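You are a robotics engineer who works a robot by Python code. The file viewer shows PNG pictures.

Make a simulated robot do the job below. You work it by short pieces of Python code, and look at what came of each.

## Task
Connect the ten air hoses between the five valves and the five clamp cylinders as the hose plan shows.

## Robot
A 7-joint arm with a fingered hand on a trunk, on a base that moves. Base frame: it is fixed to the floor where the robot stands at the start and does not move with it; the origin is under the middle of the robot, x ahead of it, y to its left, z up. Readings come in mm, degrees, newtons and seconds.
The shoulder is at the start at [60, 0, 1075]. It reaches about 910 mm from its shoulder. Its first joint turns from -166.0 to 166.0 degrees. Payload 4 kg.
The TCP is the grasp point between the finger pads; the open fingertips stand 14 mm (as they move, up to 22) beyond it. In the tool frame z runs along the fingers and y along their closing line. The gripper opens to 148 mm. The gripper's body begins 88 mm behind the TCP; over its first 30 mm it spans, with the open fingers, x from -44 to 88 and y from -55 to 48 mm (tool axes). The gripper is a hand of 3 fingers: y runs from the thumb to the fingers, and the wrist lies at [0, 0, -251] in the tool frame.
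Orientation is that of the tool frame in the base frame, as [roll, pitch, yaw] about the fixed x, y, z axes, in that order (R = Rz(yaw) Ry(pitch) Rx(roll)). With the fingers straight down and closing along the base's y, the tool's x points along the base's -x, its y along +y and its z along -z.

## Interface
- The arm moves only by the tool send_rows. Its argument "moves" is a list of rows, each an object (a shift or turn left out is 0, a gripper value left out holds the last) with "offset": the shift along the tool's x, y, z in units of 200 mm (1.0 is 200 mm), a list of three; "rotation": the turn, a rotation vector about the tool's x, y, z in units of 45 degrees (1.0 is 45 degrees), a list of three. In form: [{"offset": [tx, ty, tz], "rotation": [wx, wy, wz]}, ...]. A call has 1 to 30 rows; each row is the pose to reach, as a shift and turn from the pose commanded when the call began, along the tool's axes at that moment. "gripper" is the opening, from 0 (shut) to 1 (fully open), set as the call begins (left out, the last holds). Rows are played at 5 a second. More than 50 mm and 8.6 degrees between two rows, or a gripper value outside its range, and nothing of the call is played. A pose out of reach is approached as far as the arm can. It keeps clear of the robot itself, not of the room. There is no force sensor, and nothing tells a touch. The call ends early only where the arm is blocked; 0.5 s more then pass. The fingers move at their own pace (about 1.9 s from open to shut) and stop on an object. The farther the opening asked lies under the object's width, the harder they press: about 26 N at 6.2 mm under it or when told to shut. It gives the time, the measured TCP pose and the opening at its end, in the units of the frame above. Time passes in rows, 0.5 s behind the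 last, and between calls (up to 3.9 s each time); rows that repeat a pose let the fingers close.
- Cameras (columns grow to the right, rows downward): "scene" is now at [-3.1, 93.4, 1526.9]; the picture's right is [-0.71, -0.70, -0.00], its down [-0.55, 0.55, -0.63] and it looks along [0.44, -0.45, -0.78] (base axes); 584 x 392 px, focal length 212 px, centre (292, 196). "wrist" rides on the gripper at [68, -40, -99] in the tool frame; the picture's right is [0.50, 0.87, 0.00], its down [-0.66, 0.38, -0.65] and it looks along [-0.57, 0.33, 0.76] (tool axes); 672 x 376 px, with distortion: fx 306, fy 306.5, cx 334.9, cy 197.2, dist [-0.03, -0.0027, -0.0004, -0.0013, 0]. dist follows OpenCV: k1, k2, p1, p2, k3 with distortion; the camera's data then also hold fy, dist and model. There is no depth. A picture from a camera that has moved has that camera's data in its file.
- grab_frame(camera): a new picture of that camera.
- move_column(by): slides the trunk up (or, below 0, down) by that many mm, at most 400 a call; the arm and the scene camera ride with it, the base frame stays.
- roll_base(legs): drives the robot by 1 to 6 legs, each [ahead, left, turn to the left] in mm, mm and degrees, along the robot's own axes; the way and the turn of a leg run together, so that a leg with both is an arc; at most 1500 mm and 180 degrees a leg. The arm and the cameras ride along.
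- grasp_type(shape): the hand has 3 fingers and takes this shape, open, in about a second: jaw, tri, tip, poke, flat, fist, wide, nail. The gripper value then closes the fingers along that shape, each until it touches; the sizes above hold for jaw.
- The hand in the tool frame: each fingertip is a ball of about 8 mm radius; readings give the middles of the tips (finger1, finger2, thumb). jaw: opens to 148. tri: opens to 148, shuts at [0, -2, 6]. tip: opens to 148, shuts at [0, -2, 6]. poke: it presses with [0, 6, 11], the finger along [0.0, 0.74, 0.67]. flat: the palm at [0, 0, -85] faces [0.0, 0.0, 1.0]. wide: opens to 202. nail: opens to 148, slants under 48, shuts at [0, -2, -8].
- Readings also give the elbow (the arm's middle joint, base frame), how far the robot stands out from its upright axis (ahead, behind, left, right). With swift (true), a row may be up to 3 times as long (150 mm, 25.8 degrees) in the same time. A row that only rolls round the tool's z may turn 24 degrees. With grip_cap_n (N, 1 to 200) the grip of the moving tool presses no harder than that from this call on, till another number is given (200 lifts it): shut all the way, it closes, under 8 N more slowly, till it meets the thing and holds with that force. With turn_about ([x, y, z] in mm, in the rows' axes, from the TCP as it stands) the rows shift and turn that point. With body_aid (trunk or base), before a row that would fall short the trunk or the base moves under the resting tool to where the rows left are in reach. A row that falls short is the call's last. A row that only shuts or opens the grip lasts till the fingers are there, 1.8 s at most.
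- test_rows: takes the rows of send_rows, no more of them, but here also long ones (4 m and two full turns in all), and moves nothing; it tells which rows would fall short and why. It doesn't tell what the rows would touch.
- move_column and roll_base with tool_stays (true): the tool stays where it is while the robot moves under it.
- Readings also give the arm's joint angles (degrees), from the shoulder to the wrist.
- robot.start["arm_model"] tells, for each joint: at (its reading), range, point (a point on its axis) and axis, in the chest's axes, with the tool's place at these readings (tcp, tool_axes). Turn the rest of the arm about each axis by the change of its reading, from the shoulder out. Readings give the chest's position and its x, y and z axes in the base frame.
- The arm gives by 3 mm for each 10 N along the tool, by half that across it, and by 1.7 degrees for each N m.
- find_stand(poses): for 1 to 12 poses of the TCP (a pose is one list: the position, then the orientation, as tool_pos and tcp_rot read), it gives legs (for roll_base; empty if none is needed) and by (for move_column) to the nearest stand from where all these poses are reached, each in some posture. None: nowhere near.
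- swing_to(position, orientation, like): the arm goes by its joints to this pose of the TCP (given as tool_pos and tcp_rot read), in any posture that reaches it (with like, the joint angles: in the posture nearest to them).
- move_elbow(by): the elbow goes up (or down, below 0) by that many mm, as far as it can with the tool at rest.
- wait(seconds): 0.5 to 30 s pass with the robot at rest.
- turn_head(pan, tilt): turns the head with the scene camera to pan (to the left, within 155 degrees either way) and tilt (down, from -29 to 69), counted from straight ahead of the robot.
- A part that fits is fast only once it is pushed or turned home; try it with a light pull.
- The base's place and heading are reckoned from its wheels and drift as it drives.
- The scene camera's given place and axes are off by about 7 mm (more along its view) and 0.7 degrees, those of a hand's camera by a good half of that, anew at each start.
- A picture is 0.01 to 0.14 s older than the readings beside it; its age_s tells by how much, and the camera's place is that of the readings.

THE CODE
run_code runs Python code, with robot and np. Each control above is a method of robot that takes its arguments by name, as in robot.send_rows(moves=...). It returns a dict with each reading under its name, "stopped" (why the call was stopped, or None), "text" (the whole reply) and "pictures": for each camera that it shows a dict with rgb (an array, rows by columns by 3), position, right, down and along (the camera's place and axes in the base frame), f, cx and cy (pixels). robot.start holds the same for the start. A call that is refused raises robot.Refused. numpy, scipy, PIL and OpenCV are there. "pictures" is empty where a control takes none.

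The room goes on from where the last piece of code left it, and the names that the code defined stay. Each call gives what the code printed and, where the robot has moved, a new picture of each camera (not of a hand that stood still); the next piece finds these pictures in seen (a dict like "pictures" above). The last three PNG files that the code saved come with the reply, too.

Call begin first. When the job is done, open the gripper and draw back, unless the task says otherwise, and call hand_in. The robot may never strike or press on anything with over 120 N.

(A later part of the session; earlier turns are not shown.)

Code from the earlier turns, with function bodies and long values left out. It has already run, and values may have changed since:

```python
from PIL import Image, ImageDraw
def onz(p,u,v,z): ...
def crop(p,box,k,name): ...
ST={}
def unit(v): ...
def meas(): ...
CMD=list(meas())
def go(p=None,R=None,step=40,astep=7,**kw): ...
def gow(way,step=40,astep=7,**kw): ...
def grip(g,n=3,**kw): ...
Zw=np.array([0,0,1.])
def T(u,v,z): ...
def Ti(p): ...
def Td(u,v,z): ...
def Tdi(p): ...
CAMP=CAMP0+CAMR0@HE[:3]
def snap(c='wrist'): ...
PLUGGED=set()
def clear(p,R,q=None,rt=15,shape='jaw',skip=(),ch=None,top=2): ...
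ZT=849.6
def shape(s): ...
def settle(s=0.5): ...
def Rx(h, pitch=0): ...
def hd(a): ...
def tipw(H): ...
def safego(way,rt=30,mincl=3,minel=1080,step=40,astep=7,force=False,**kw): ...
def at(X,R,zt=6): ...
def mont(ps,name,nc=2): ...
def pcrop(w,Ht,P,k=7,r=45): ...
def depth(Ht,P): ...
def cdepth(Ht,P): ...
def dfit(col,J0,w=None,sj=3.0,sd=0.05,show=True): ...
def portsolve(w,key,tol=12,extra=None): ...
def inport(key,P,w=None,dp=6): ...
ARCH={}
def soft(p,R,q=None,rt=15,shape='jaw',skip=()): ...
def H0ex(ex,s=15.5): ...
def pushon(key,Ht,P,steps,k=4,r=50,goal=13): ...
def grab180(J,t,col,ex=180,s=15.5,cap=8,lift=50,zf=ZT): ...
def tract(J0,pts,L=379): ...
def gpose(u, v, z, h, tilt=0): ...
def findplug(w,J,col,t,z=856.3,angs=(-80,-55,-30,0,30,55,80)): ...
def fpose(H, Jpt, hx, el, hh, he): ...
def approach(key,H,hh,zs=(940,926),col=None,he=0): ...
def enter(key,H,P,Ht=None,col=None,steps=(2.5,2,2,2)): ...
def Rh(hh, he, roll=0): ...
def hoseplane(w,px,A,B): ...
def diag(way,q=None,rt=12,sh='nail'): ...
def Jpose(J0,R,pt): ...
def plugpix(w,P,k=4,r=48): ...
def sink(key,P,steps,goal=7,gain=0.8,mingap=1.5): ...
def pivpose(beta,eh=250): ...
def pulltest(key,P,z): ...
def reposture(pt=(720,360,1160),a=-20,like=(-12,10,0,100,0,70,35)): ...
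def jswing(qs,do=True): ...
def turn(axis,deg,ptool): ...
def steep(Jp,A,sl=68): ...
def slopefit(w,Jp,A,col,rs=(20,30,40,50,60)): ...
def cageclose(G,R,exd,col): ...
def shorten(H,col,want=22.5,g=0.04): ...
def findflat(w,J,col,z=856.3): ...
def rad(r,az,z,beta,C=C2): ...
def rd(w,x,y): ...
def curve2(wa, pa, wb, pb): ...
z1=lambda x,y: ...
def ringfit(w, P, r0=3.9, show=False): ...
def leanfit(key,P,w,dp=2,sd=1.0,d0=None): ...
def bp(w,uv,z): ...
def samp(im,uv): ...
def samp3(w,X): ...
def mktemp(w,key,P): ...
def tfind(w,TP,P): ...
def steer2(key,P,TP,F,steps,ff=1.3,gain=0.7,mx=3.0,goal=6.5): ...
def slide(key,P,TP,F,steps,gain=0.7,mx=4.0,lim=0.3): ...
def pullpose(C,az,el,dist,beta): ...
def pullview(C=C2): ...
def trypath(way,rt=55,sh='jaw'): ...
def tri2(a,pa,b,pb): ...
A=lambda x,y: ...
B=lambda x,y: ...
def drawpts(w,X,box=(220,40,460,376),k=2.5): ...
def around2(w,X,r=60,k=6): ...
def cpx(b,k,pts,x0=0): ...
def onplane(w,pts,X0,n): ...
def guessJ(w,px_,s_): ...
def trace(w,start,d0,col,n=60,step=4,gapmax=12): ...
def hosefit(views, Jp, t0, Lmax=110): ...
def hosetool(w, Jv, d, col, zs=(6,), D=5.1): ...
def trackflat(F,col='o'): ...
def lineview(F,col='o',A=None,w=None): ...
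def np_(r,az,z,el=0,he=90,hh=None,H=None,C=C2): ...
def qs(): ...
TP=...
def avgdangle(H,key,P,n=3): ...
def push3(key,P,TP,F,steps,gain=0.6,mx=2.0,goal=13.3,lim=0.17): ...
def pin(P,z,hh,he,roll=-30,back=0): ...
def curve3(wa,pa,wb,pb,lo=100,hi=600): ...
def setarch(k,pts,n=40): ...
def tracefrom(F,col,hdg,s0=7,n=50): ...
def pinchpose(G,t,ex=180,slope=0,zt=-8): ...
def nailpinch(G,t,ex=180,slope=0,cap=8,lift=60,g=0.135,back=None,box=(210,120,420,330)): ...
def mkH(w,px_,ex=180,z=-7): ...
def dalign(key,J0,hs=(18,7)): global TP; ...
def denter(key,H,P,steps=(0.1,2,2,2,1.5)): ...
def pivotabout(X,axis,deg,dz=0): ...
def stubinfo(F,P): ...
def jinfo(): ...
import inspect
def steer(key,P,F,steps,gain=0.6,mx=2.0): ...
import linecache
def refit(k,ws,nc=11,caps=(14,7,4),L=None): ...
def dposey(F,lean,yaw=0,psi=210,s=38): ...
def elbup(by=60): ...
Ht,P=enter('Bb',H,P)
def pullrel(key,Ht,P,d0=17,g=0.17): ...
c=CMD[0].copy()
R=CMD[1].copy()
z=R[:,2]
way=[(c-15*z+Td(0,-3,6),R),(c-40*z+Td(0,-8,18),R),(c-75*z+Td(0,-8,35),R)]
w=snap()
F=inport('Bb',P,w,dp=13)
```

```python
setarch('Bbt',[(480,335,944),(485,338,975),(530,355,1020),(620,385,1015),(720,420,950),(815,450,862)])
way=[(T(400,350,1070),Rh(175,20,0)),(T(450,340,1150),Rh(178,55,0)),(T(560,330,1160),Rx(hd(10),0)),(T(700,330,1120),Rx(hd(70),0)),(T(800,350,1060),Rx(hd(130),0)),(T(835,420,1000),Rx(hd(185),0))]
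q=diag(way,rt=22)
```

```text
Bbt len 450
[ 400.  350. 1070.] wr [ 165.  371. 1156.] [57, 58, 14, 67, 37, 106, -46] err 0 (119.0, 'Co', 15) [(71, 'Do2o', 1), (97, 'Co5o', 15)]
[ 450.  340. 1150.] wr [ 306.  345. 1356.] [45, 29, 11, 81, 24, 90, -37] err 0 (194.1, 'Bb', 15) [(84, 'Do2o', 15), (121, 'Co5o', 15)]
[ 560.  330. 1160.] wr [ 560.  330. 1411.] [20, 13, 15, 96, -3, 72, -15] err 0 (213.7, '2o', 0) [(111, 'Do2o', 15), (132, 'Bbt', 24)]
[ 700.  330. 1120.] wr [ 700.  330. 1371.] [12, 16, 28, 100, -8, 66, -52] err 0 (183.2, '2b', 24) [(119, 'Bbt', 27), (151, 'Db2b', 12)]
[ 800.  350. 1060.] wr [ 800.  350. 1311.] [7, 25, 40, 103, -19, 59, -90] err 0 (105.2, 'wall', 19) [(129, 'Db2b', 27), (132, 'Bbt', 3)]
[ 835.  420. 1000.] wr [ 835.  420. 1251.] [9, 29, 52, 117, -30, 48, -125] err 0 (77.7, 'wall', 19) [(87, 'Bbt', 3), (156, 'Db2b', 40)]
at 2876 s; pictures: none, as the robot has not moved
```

```python
safego(way,22,step=30,astep=7);settle();w=snap();qs()
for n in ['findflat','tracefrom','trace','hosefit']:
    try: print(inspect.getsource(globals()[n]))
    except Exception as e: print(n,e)
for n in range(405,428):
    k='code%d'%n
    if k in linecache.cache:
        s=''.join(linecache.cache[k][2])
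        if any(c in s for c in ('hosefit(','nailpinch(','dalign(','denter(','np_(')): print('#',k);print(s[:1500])
```

```text
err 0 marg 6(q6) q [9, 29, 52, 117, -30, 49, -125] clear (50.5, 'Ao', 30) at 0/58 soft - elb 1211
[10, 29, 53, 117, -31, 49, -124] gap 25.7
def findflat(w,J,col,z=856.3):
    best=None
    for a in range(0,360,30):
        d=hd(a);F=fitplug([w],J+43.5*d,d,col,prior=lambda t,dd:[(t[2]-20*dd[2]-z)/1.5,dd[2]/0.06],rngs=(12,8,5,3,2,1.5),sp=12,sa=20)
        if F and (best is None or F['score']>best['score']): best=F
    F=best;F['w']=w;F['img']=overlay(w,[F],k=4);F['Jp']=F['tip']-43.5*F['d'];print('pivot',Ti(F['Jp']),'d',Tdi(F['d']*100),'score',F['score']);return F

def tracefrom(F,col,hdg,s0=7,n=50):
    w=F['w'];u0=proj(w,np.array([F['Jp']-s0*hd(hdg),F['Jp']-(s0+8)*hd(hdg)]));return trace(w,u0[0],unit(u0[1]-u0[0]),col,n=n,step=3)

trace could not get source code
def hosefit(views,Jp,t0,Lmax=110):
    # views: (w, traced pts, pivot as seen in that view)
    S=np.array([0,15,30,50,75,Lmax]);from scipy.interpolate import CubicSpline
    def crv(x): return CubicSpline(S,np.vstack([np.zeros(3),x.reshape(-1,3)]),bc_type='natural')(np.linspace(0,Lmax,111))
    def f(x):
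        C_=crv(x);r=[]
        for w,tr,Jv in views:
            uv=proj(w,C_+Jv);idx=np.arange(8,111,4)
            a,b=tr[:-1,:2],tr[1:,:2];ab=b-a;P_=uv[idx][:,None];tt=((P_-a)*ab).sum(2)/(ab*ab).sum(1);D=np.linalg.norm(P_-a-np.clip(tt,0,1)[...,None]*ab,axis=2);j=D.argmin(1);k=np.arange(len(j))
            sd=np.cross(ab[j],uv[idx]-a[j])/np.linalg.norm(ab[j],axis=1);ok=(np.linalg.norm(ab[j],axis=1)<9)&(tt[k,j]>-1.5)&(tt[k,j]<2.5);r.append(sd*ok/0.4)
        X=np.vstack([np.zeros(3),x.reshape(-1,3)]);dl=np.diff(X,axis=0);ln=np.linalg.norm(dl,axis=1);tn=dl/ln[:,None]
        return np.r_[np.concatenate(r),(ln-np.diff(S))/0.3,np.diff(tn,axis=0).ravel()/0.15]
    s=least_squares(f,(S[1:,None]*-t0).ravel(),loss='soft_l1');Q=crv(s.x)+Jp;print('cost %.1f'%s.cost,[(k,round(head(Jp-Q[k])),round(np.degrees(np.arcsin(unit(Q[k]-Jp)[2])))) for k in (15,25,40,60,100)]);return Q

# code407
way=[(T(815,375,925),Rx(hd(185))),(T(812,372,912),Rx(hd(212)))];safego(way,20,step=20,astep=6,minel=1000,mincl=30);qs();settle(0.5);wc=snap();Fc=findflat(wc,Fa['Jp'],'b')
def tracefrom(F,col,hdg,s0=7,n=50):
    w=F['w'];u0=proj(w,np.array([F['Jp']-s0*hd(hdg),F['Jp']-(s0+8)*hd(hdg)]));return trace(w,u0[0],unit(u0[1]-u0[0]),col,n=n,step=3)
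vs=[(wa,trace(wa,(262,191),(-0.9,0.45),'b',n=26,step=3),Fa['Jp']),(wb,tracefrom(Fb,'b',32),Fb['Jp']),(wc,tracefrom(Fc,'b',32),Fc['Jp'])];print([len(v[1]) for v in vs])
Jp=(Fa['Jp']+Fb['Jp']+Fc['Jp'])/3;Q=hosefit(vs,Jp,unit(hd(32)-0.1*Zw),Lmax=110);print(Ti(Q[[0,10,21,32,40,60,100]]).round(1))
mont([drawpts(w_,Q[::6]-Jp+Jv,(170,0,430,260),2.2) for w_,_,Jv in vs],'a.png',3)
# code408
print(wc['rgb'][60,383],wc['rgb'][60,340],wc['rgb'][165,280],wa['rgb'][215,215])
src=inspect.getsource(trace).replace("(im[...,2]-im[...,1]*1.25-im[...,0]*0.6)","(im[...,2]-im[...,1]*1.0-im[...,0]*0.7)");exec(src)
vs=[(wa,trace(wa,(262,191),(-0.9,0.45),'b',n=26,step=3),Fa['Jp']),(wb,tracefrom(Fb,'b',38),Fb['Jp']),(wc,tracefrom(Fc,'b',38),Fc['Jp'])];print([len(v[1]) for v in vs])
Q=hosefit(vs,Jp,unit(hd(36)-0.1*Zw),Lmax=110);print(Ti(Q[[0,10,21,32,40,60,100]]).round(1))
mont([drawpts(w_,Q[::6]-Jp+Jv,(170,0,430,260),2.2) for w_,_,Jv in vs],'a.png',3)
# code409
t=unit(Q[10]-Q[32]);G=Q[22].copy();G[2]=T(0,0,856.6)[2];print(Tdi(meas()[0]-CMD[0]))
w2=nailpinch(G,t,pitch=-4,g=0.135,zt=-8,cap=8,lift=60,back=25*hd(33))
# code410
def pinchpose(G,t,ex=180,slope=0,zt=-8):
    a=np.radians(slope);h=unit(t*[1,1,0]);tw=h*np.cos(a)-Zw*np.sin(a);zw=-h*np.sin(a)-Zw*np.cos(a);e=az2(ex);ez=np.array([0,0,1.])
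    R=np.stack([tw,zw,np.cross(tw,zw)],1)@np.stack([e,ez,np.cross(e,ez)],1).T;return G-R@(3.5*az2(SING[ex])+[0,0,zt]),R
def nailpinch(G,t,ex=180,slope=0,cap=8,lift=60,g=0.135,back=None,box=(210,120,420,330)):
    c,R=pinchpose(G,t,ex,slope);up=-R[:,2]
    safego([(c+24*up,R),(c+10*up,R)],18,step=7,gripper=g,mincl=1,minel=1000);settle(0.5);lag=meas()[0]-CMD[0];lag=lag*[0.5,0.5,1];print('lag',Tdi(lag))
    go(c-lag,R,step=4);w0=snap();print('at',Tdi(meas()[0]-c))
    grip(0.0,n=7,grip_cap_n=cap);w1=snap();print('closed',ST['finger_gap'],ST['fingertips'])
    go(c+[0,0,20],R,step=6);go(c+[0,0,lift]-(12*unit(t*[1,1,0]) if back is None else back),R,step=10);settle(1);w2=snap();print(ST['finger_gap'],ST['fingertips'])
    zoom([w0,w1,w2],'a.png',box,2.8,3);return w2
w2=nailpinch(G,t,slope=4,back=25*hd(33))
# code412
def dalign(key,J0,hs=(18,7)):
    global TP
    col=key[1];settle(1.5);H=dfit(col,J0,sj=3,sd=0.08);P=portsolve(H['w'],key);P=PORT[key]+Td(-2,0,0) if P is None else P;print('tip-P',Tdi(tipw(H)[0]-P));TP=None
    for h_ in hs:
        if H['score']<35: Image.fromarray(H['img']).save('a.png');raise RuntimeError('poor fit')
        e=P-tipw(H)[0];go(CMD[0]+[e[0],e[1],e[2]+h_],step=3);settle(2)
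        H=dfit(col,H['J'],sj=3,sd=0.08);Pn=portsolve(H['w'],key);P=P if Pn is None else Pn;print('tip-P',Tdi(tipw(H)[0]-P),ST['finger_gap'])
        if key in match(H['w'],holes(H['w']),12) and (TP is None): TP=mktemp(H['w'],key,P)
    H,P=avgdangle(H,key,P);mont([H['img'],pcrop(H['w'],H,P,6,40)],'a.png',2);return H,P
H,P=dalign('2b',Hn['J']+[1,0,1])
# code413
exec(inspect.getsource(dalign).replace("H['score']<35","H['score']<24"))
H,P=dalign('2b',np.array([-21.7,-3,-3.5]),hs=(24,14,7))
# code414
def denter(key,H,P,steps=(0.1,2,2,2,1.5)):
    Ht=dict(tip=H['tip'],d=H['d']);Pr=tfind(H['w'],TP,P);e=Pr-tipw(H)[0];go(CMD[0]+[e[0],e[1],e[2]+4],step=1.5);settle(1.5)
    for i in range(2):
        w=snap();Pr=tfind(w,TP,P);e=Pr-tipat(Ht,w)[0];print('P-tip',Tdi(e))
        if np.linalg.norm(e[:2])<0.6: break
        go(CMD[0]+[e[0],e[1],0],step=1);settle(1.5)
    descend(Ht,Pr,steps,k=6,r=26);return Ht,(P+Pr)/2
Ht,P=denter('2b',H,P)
at 2886 s; pictures: scene, wrist
```

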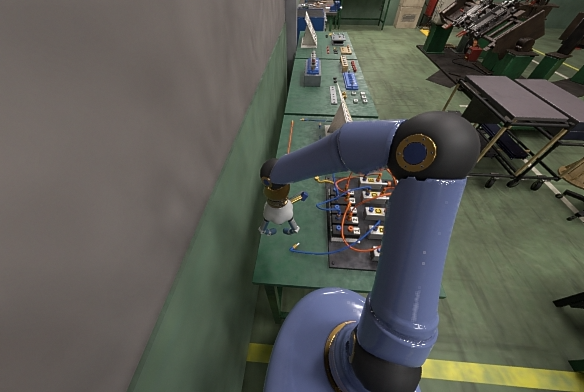

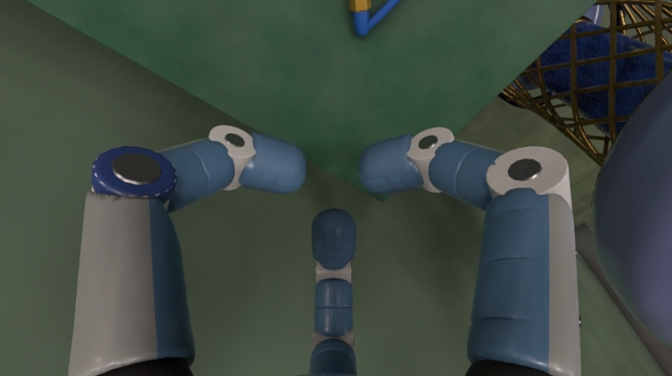

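```python
Jg=onz(w,361,31,854);print(Ti(Jg))
vw=[]
for pt,a in (((775,420,985),185),((790,470,975),160),((800,400,950),200)):
    safego([(T(*pt),Rx(hd(a),0))],22,step=25,astep=7);settle();vw.append(snap())
Fs=[findflat(w_,Jg,'b') for w_ in vw]
mont(vw,'a.png',2);qs()
```

```text
[801.  419.9 853.1]
err 0 marg 23(q4) q [19, 27, 53, 124, -31, 44, -131] clear (97.7, 'wall', 19) at 0/3 soft - elb 1444
err 0 marg 15(q4) q [12, 21, 48, 132, -26, 37, -104] clear (112.4, 'wall', 19) at 4/5 soft - elb 1453
err 0 marg 17(q4) q [13, 36, 50, 119, -41, 44, -137] clear (100.5, 'table', 0) at 8/9 soft (26, 'Bbt', 3) elb 1416
pivot [799.9 420.9 852.5] d [-72.2 -68.8   7.8] score 66.8
pivot [800.  421.7 854.4] d [-71.2 -70.2   1.3] score 66.4
pivot [799.5 421.5 852.5] d [-72.2 -68.9   6.4] score 74.0
[13, 36, 50, 119, -41, 44, -137] gap 25.7
at 2891 s; pictures: scene, wrist, a.png
```

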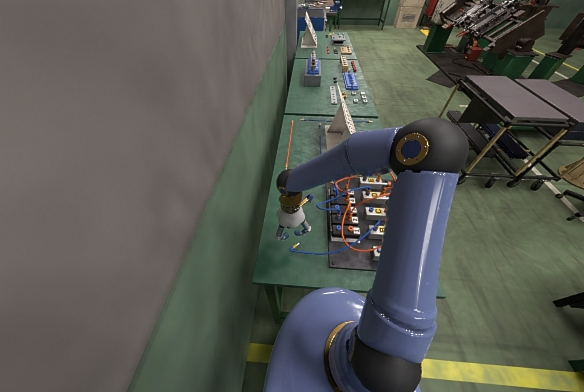

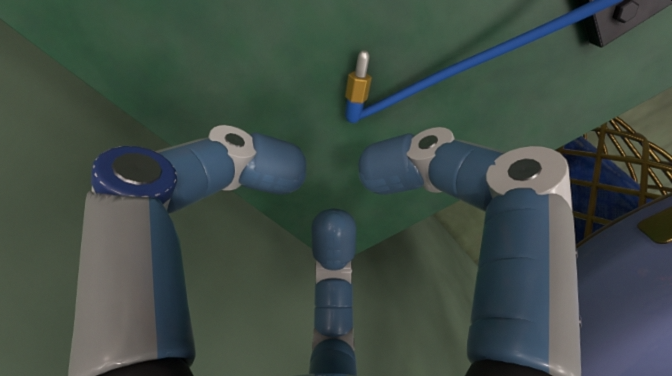

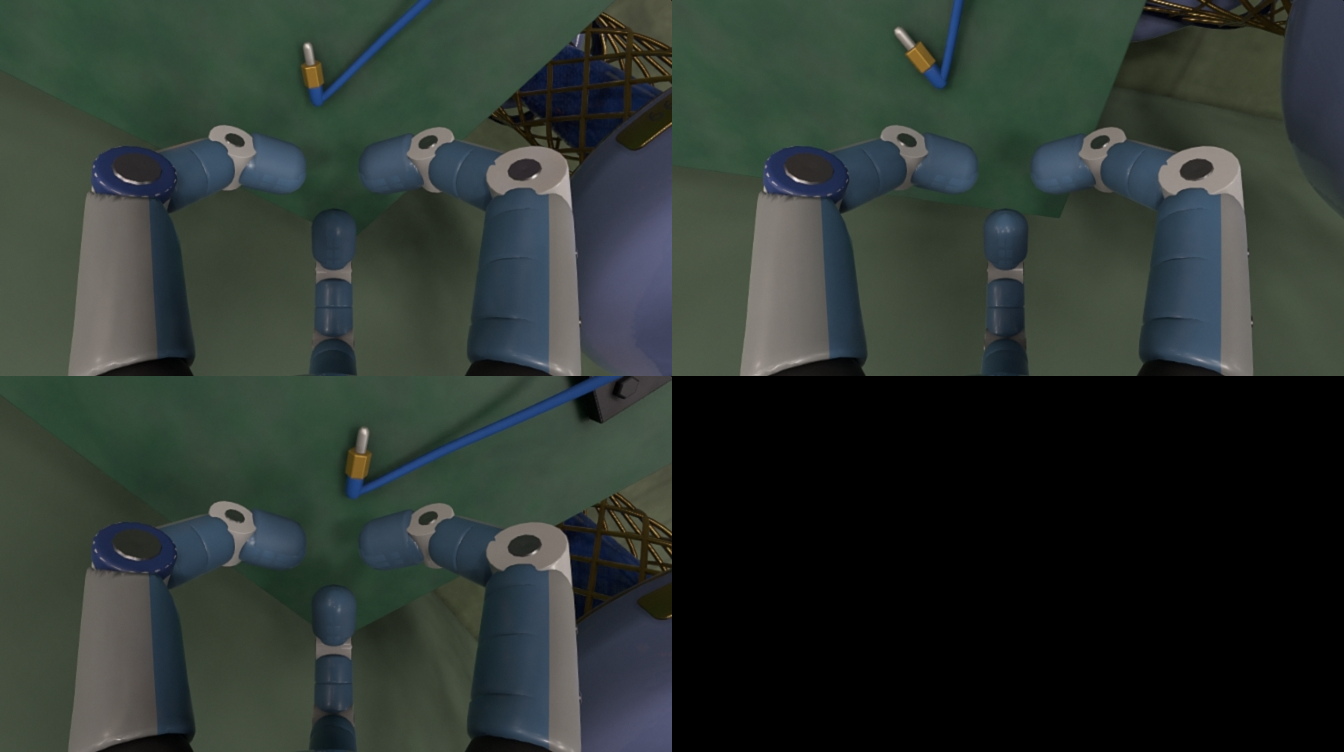

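```python
tr=[trace(vw[0],(332,91),unit(np.array([1,-0.92])),'b',n=42,step=3),trace(vw[1],(274,68),unit(np.array([0.18,-1])),'b',n=21,step=3),trace(vw[2],(372,110),unit(np.array([1,-0.45])),'b',n=60,step=3)]
print([len(t_) for t_ in tr])
vs=[(w_,t_,F_['Jp']) for w_,t_,F_ in zip(vw,tr,Fs)];Jp=np.mean([F_['Jp'] for F_ in Fs],0);Jp[2]=max(Jp[2],T(0,0,854.2)[2])
Q=hosefit(vs,Jp,unit(hd(-5)-0.5*Zw));print(Ti(Q[[0,10,21,32,40,60,100]]).round(1))
mont([drawpts(w_,Q[::6]-Jp+Jv,(230,0,530,160),2) for w_,_,Jv in vs],'a.png',2)
```

```text
[42, 21, 60]
cost 5.6 [(15, -14, 8), (25, -12, 7), (40, -11, 6), (60, -10, 6), (100, -9, 8)]
[[799.8 421.4 854.2]
 [790.2 423.8 855.5]
 [779.6 425.9 856.8]
 [768.8 427.6 857.9]
 [760.9 428.7 858.6]
 [741.3 431.7 860.4]
 [702.8 437.3 868.7]]
at 2891 s; pictures: a.png
```

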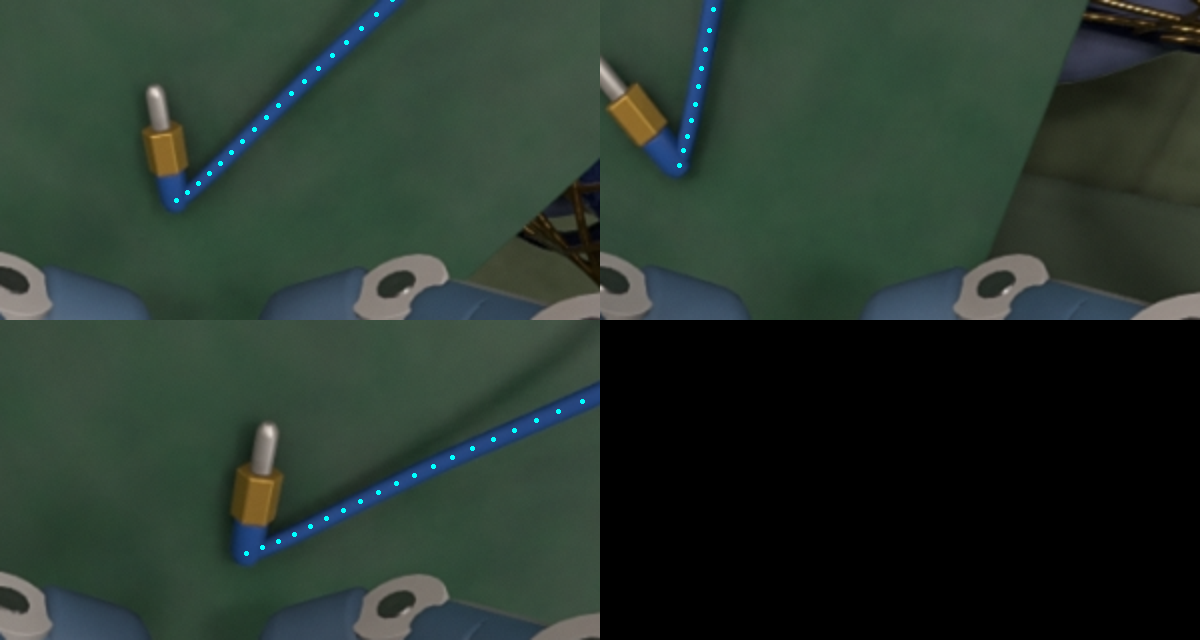

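```python
shape('jaw');grip(0.0,n=6,grip_cap_n=5);Jt_=Ti(Jp);R=Rx(hd(175),0)
def sw(az,r,z): return at(T(Jt_[0]+r*np.cos(np.radians(az)),Jt_[1]+r*np.sin(np.radians(az)),z),R)
safego([sw(194,47,890)],9,step=20);settle();lag=meas()[0]-CMD[0];print(Tdi(lag));w0=snap()
zc=ZT+10.5-lag[2]
gow([sw(194,47,zc)],step=6);w1=snap()
gow([sw(a,40,zc) for a in (215,235,255,275,295)],step=6);w2=snap()
go(CMD[0]+[0,0,40],step=10);w3=snap();mont([w0,w1,w2,w3],'a.png',2)
```

```text
err 0 marg 22(q4) q [10, 37, 37, 125, -44, 31, -114] clear (32.0, 'table', 0) at 4/5 soft (-9, 'Bbt', 6) elb 1410
[ 1.2 -1.4  1. ]
at 2906 s; pictures: scene, wrist, a.png
```

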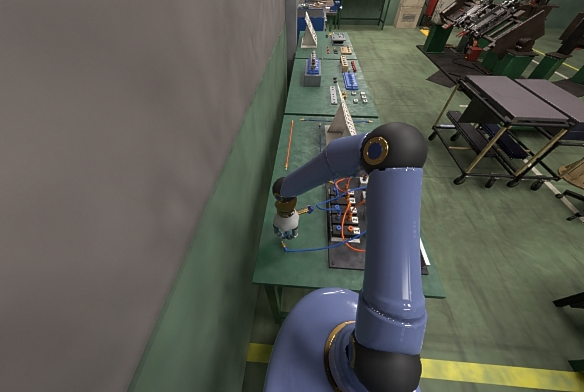

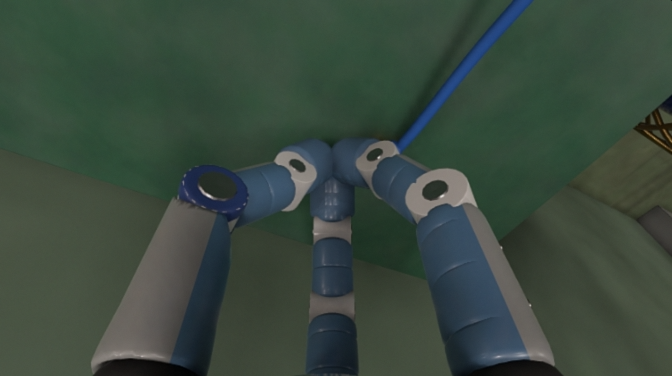

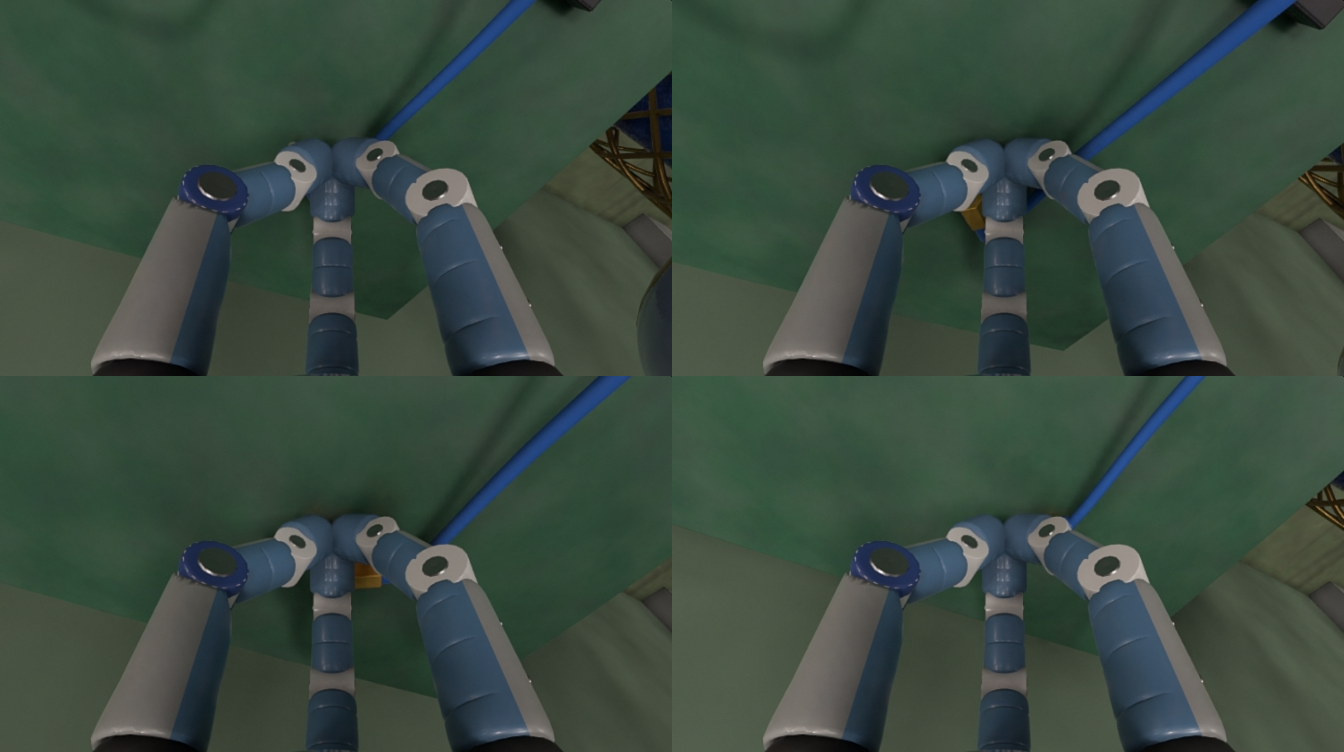

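```python
shape('nail');grip(0.17,n=5)
ARCH.pop('Bbt',None)
vw=[]
for pt,a in (((835,400,915),195),((825,450,905),160),((825,415,890),175)):
    safego([(T(*pt),Rx(hd(a),0))],22,step=25,astep=7);settle();vw.append(snap())
mont(vw,'a.png',2);qs()
```

```text
err 0 marg 31(q4) q [4, 42, 44, 116, -45, 41, -126] clear (57.6, 'table', 0) at 0/5 soft - elb 1393
err 0 marg 21(q4) q [-4, 34, 35, 126, -39, 31, -91] clear (55.5, 'table', 0) at 7/8 soft - elb 1397
err 0 marg 23(q4) q [-1, 41, 37, 120, -44, 34, -106] clear (40.5, 'table', 0) at 3/4 soft - elb 1395
[-1, 40, 37, 119, -44, 34, -106] gap 24.6
at 2916 s; pictures: scene, wrist, a.png
```

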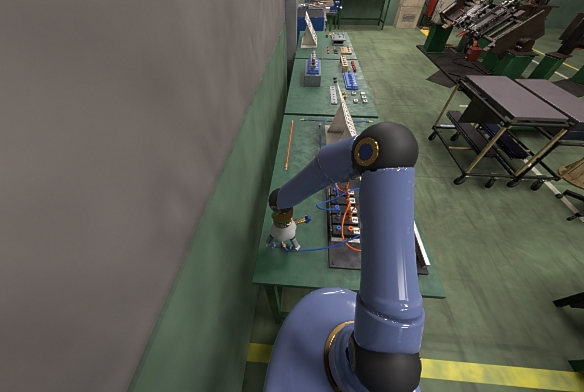

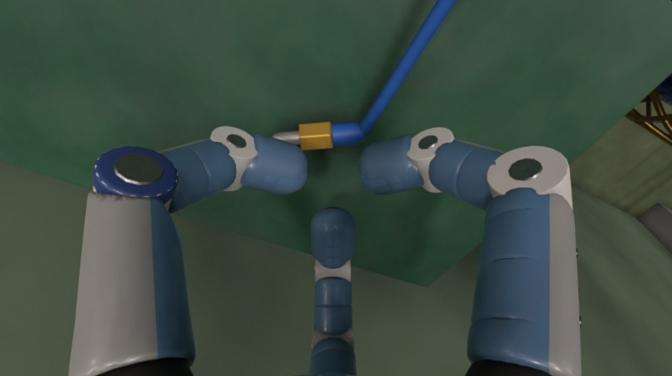

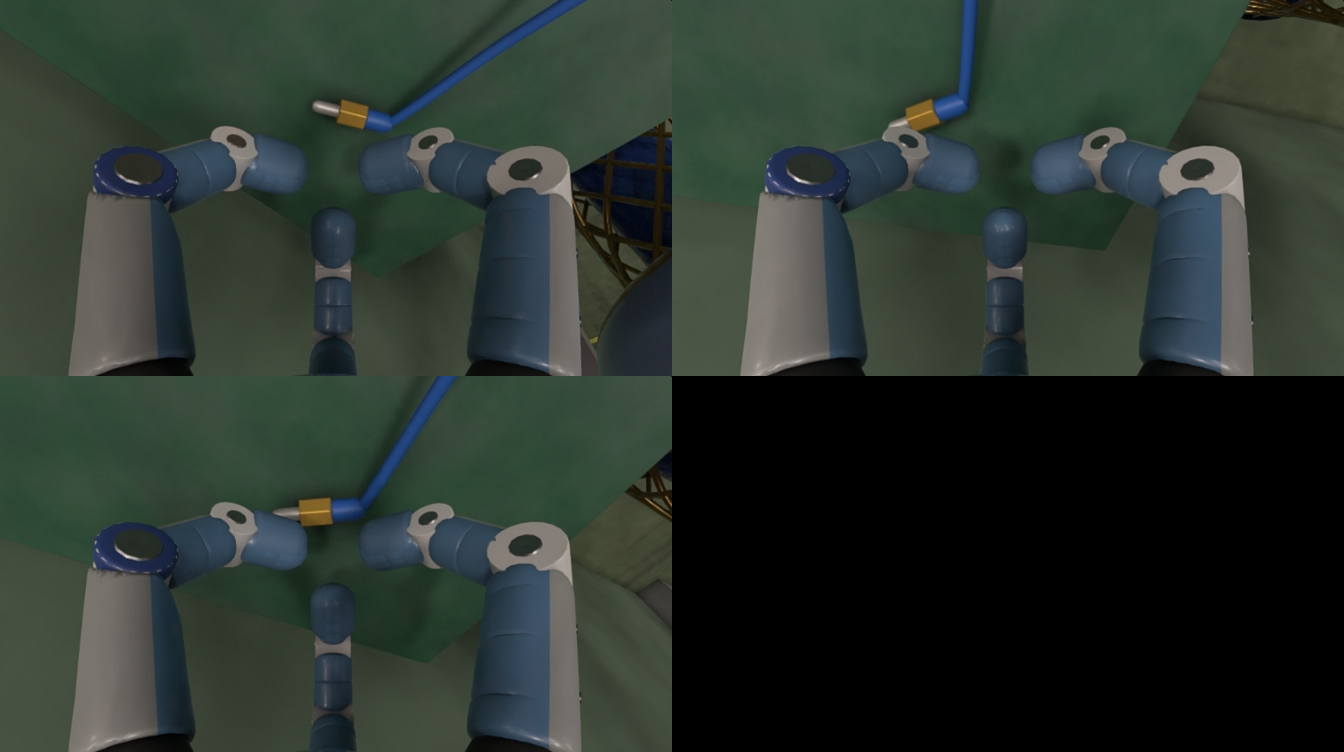

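```python
Jg=onz(vw[2],359,133,854);Fs=[findflat(w_,Jg,'b') for w_ in vw]
tr=[tracefrom(F_,'b',-5,n=n_) for F_,n_ in zip(Fs,(60,28,42))];print([len(t_) for t_ in tr])
vs=[(w_,t_,F_['Jp']) for w_,t_,F_ in zip(vw,tr,Fs)];Jp=np.mean([F_['Jp'] for F_ in Fs],0);Jp[2]=max(Jp[2],T(0,0,854.2)[2])
Q=hosefit(vs,Jp,unit(hd(-5)-0.12*Zw),Lmax=90);print(Ti(Q[[0,12,24,36,48,70,110]]).round(1))
mont([drawpts(w_,Q[::6]-Jp+Jv,(230,0,530,160),2) for w_,_,Jv in vs],'a.png',2)
```

```text
pivot [815.2 425.4 856. ] d [ 49.2 -87.    2.7] score 89.3
pivot [816.  424.2 850.8] d [ 48.5 -87.3   5.1] score 64.2
pivot [815.8 424.7 854.4] d [ 49.4 -86.9   1.3] score 87.4
[60, 28, 42]
cost 11.4 [(15, -5, 9), (25, -4, 8), (40, -2, 8), (60, -1, 9), (100, 1, 13)]
[[815.7 424.8 854.2]
 [806.  425.7 855.7]
 [796.3 426.1 857.1]
 [786.5 426.  858.4]
 [776.8 425.8 859.9]
 [759.5 424.8 864.6]
 [728.8 422.9 875.8]]
at 2916 s; pictures: a.png
```

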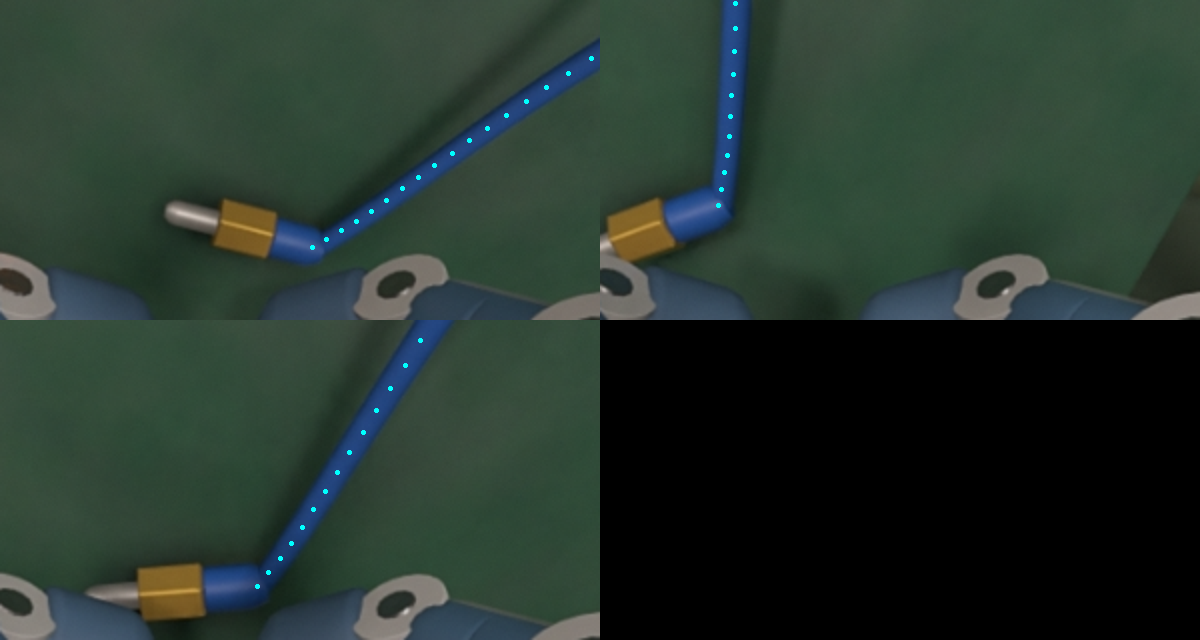

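```python
t=unit(Q[10]-Q[38]);G=Q[23].copy();G[2]=T(0,0,857.4)[2]
w2=nailpinch(G,t,slope=5,back=-20*unit(t*[1,1,0]))
```

```text
err 0 marg 25(q4) q [-6, 43, 31, 122, -51, 33, -103] clear (8.5, 'table', 12) at 2/3 soft - elb 1384
lag [0.4 0.2 0.4]
at [0.4 0.1 0.9]
closed 5.3 [[10.3, 5.6, -7.8], [-9.0, 6.0, -7.5], [0.5, -10.6, -7.2]]
5.3 [[10.3, 5.6, -7.8], [-9.0, 6.0, -7.5], [0.5, -10.6, -7.2]]
at 2924 s; pictures: scene, wrist, a.png
```

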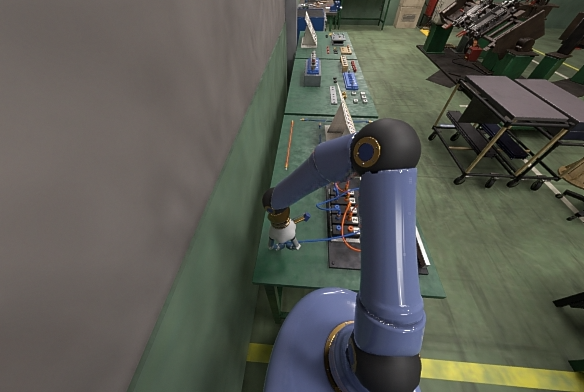

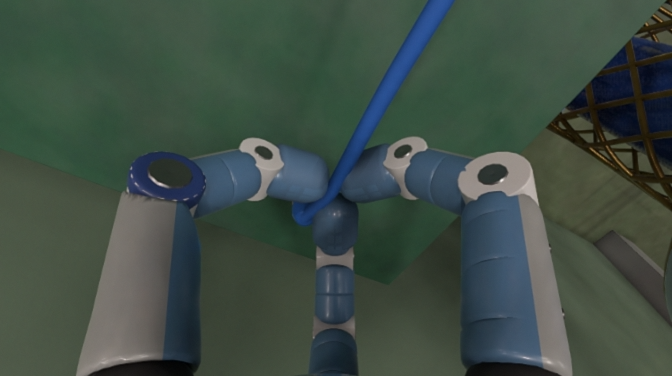

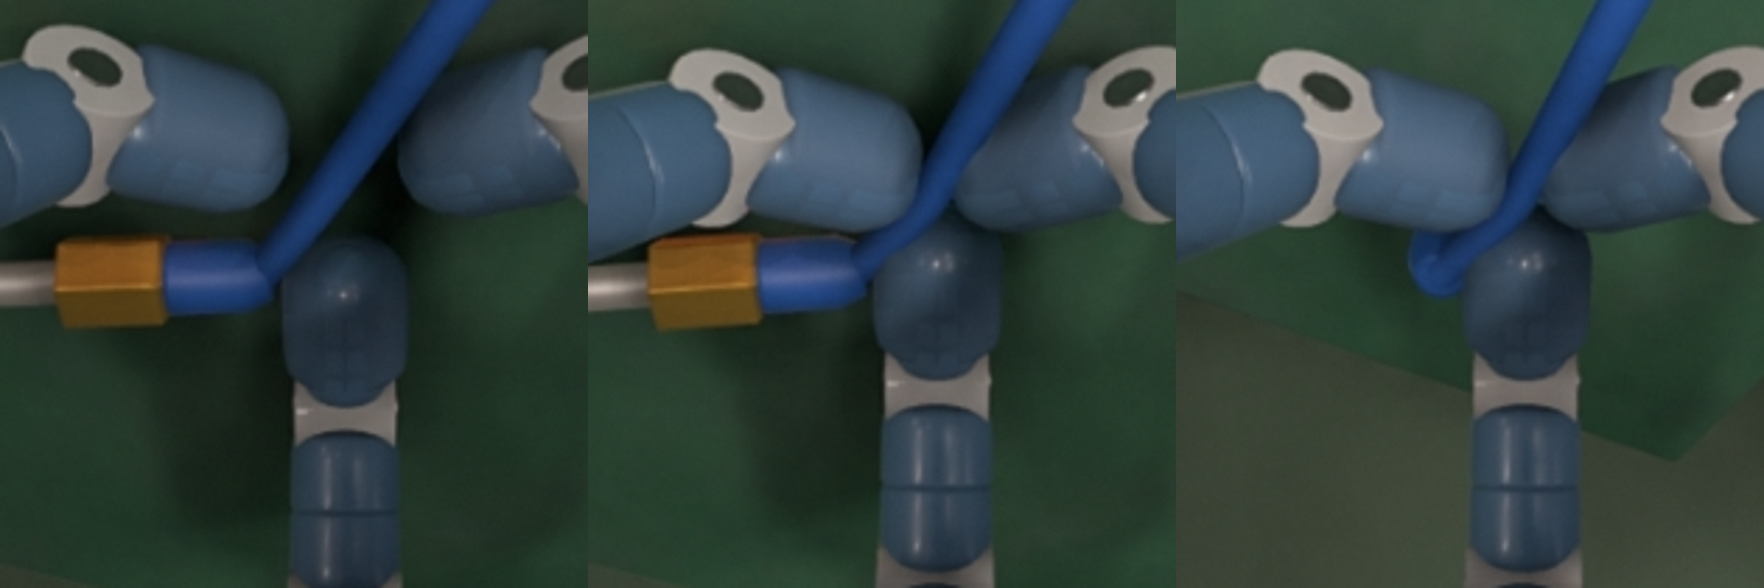

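```python
Hn=mkH(w2,(301,217));Hn['d']=unit(np.array([-1,-0.22,0.03]));Hn['tip']=Hn['J']+46*Hn['d']
print(grip(0,n=2,grip_cap_n=13))
way=[fpose(Hn,(790,412,965),195,22,15,68),fpose(Hn,(745,390,1000),200,50,22,40),fpose(Hn,(685,365,1015),205,78,28,12),fpose(Hn,(622,345,1000),210,90,32,0),fpose(Hn,(620,345,946),210,90,32,0)]
q=diag(way)
safego(way[:3],12,step=10,astep=3.5);settle(1);qs();crop(snap('scene'),(250,150,450,300),5,'a.png')
```

```text
Jt [-19.2  -4.9  -7. ]
(5.1, [[10.3, 5.6, -7.8], [-9.0, 6.0, -7.5], [0.5, -10.6, -7.2]])
[770. 407. 965.] wr [ 854.  430. 1201.] [-2, 33, 42, 118, -49, 58, -132] err 0 (73.2, 'wall', 39) [(122, 'Db2b', 3), (156, 'Ao3o', 3)]
[ 728.  384. 1010.] wr [ 901.  455. 1177.] [-16, 35, 34, 116, -62, 79, -125] err 0 (25.6, 'wall', 39) [(97, 'Db2b', 27), (158, 'Ao3o', 0)]
[ 674.  360. 1033.] wr [ 890.  475. 1092.] [-25, 44, 22, 120, -78, 95, -116] err 0 (37.2, 'wall', 39) [(68, 'Db2b', 27), (120, 'Ao3o', 15)]
[ 615.  342. 1020.] wr [ 828.  474. 1027.] [-25, 51, 13, 125, -89, 99, -107] err 0 (60.9, '2b', 27) [(32, 'Db2b', 31), (69, 'Do2o', 24)]
[613. 342. 966.] wr [826. 474. 973.] [-26, 61, 12, 120, -91, 99, -102] err 0 (18.0, '2b', 27) [(14, 'Db2b', 27), (25, 'Ao3o', 17)]
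err 0 marg 20(q6) q [-25, 44, 22, 120, -78, 95, -116] clear (23.7, 'wall', 39) at 14/19 soft - elb 1378
[-26, 43, 22, 120, -78, 95, -116] gap 4.3
at 2936 s; pictures: scene, wrist, a.png
```

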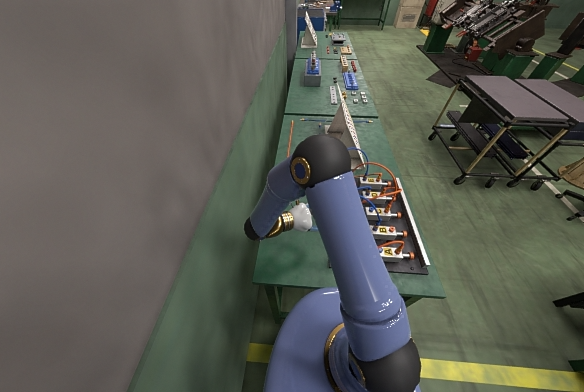

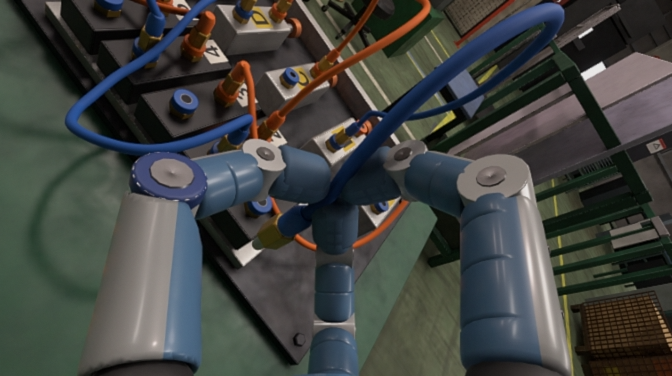

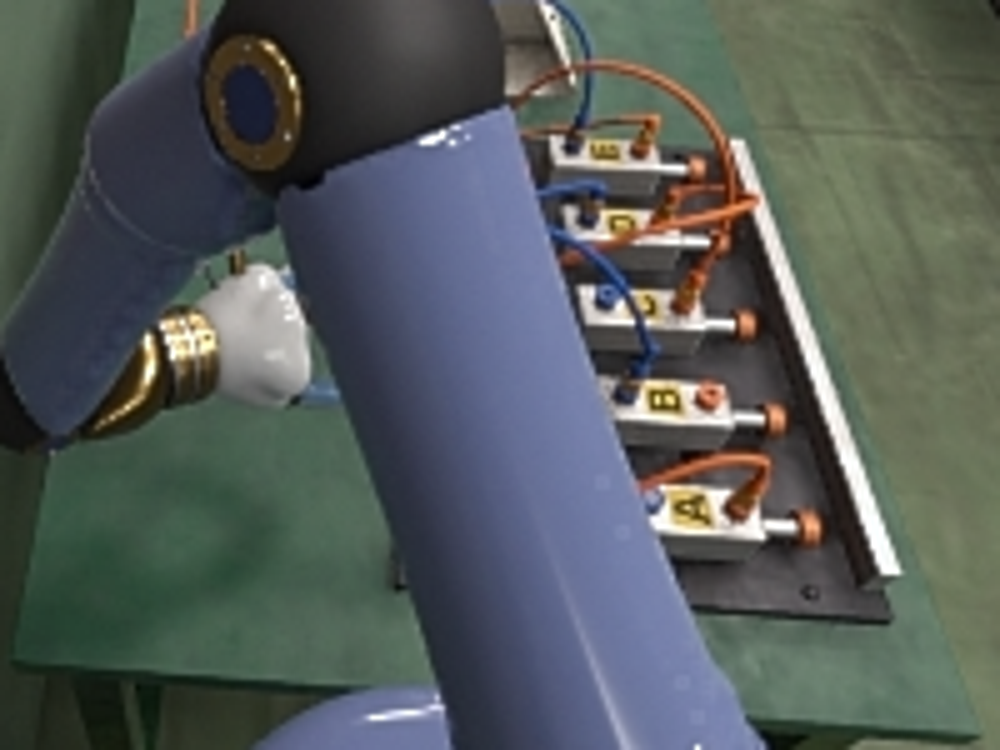

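```python
safego(way[3:4],12,step=8,astep=3);settle(1.5);qs()
H=dfit('b',Hn['J']+[-2,0,1],sj=3,sd=0.08);P=portsolve(H['w'],'1b');print('tip-P',Tdi(tipw(H)[0]-P));Image.fromarray(H['img']).save('b.png')
```

```text
err 0 marg 17(q6) q [-25, 51, 13, 125, -89, 98, -107] clear (56.6, 'wall', 39) at 0/3 soft (32, 'Db2b', 31) elb 1342
[-25, 51, 14, 125, -90, 99, -107] gap 4.2
dangle tip [-64.7 -10.6  -3.4] J [-19.7  -1.5  -1.7] off [2.7 2.7] score 46.6 57 sd [0.8 0.2 0.6]
solve n 3 True d [-2.7 -0.2 -0.3] rot [ 0.1 -0.  -0. ] rms 0.1
tip-P [-0.5  1.9 41.2]
at 2943 s; pictures: scene, wrist, b.png
```

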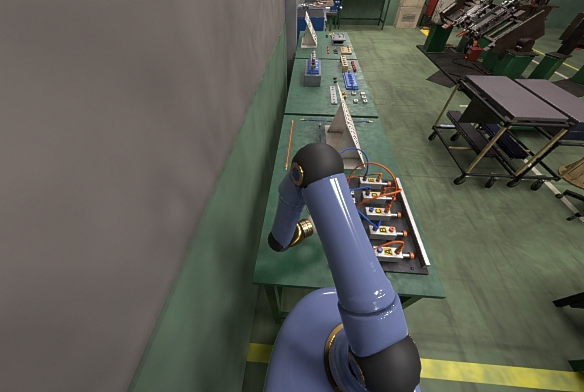

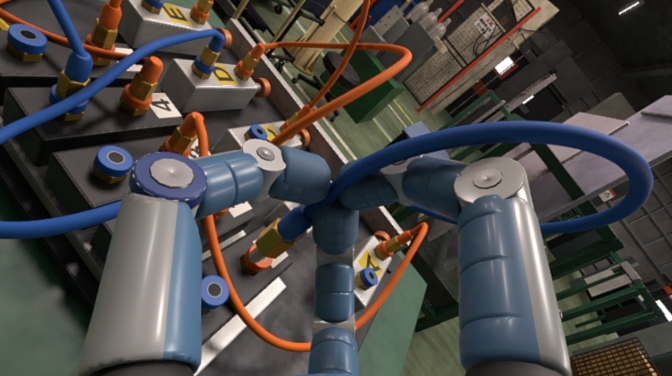

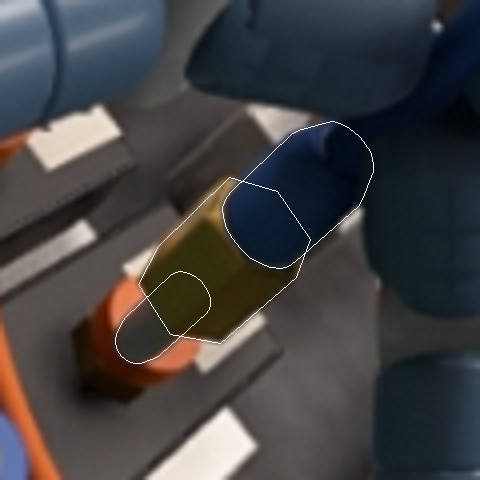

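```python
H,P=dalign('1b',H['J'],hs=(24,14,7));print(clear(*meas(),None,12,'nail',top=3))
```

```text
dangle tip [-63.5 -12.7  -2.9] J [-18.9  -1.7  -2.5] off [ 2.7 -0.2] score 53.9 66 sd [0.7 0.2 0.5]
solve n 3 True d [-2.8 -0.2 -0.4] rot [ 0.1 -0.  -0. ] rms 0.1
tip-P [ 0.3 -0.3 41.9]
dangle tip [-64.6 -11.4  -1.6] J [-19.7  -1.3  -1.7] off [1.4 0.4] score 52.7 68 sd [0.6 0.2 0.5]
solve n 3 True d [-3.4 -1.6  0.5] rot [ 0.  -0.  -0.1] rms 0.1
tip-P [-2.6  0.3 22.7] 4.2
dangle tip [-64.3 -12.2  -2.3] J [-19.5  -1.5  -1.9] off [2.4 0.2] score 40.6 55 sd [0.6 0.2 0.5]
solve n 2 True d [-3.1 -0.3 -0.3] rot [ 0. -0. -0.] rms 0.0
tip-P [ 1.3 -0.3 14.4] 4.2
dangle tip [-63.9 -12.   -2.4] J [-19.1  -1.7  -2.3] off [1.9 0.3] score 41.2 49 sd [0.8 0.2 0.6]
solve n 1 False d [-3.3 -0.1  0.2] rot [-0.  0. -0.] rms 0.0
tip-P [-0.2  0.8  7.1] 4.2
solve n 1 False d [-3.3 -0.1  0.2] rot [-0.  0. -0.] rms 0.0
tips [[-63.5, -12.0, -2.7], [-63.9, -12.1, -2.5], [-64.4, -11.7, -2.0]]
tip-P [-0.3  0.9  7.1] off [1.8 0.4]
[(33.3, '2b', 27), (39.4, '1b', 17), (39.7, 'valves', 19)]
at 2960 s; pictures: scene, wrist, a.png
```

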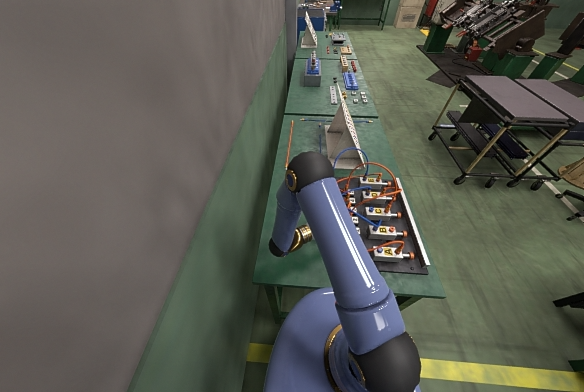

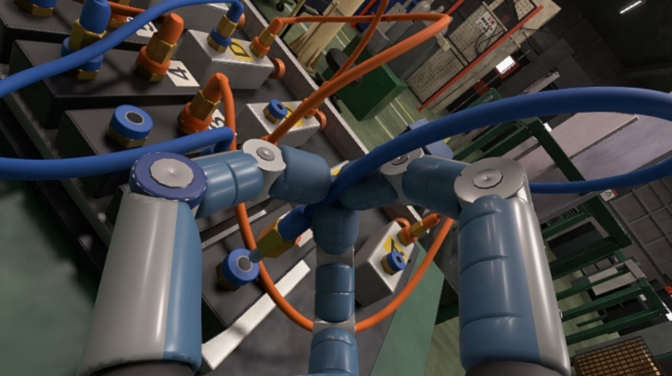

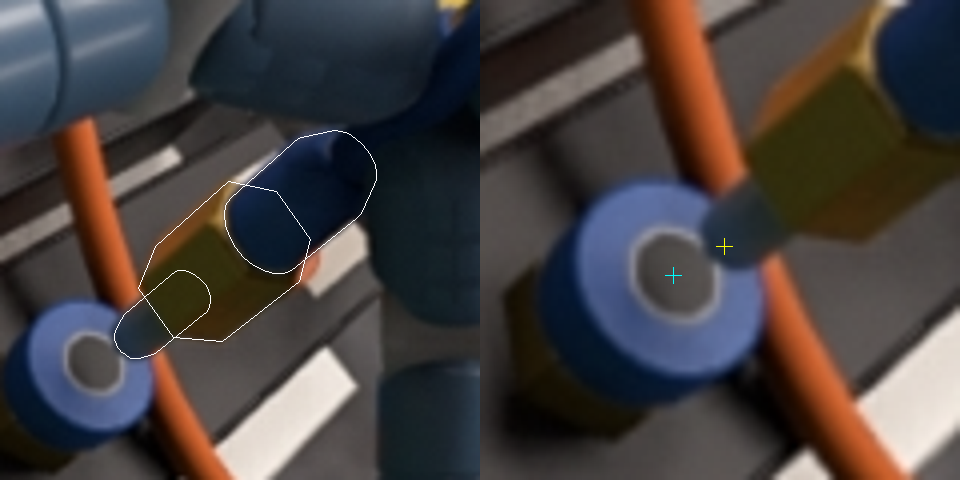

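```python
H2=dict(H);H2['tip']=H['tip']-1.5*unit(H['tip']-CAMP)
Ht,P=denter('1b',H2,P)
```

```text
[port [0.1 0.1] ncc 0.97] [port [-0.4 -0.3] ncc 0.94] P-tip [-0.7  0.  -5.4]
[port [ 1.  -0.6] ncc 0.94] P-tip [ 1.3  0.2 -3.3]
cmd -2.7 meas -2.8 lag [-0.5 -1.   0.1] gap 4.3
cmd -0.7 meas -1.7 lag [1.  1.3 1. ] gap 4.3
cmd 1.3 meas 0.7 lag [1.4 0.8 0.6] gap 4.3
cmd 3.3 meas 2.6 lag [0.6 0.5 0.7] gap 4.3
cmd 4.8 meas 3.3 lag [0.3 0.7 1.5] gap 4.3
at 2970 s; pictures: scene, wrist, a.png
```

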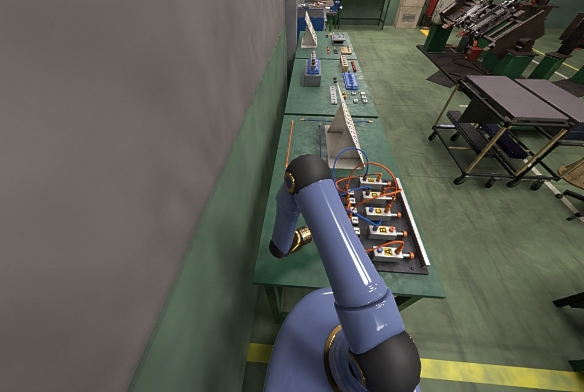

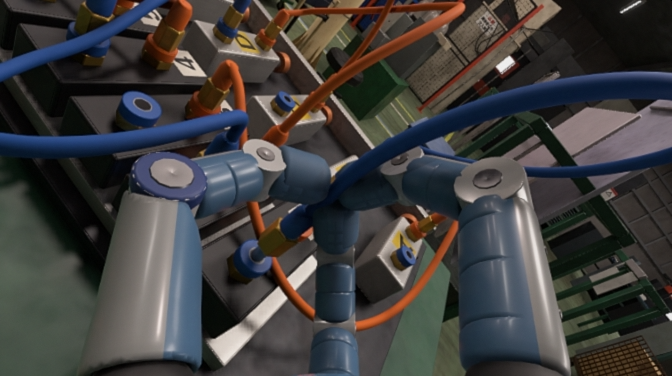

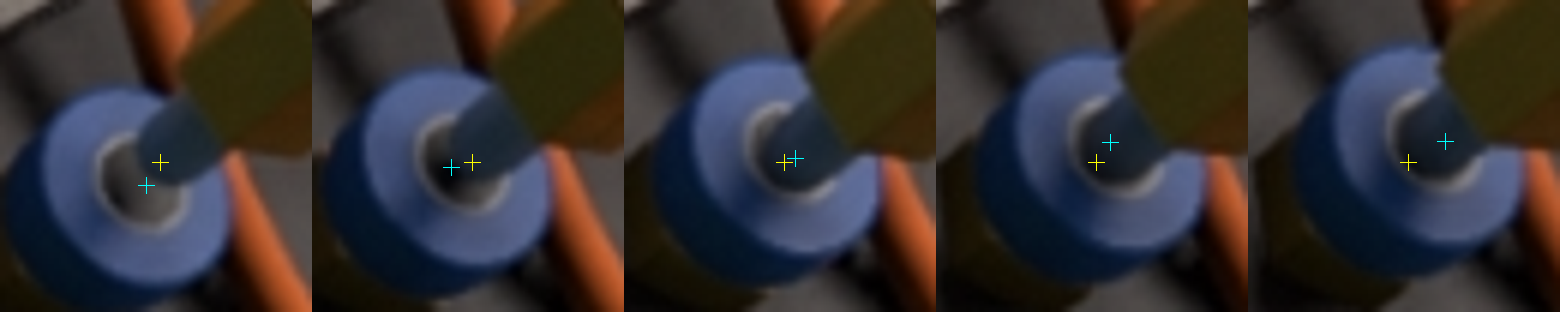

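```python
print(grip(0,n=2,grip_cap_n=16))
w=snap();Pq=tfind(w,TP,P);F=leanfit('1b',Pq,w,3,2)
F=steer('1b',P,F,(0,0.5),mx=1.5)
```

```text
(4.2, [[5.3, 6.7, -9.2], [-8.2, 6.1, -9.3], [0.0, -10.3, -8.3]])
[port [ 1.9 -0.9] ncc 0.79] depth 3.3 lean(top) [-4.3 -0.4] score 46.4 54 tcp-P [-4.6 -1.7 60.5]
[port [ 0.4 -0.7] ncc 0.78] depth 3.7 lean(top) [-4.5 -0.7] score 39.7 45 tcp-P [-1.5 -1.6 60.4]
    gap 4.2 lag [0.4 0.9 1.4]
[port [-0.2  0.3] ncc 0.76] depth 2.7 lean(top) [0.7 0.2] score 38.6 45 tcp-P [ 1.  -5.  59.7]
    gap 4.2 lag [ 0.8 -1.7  1.2]
at 2972 s; pictures: scene, wrist, a.png
```

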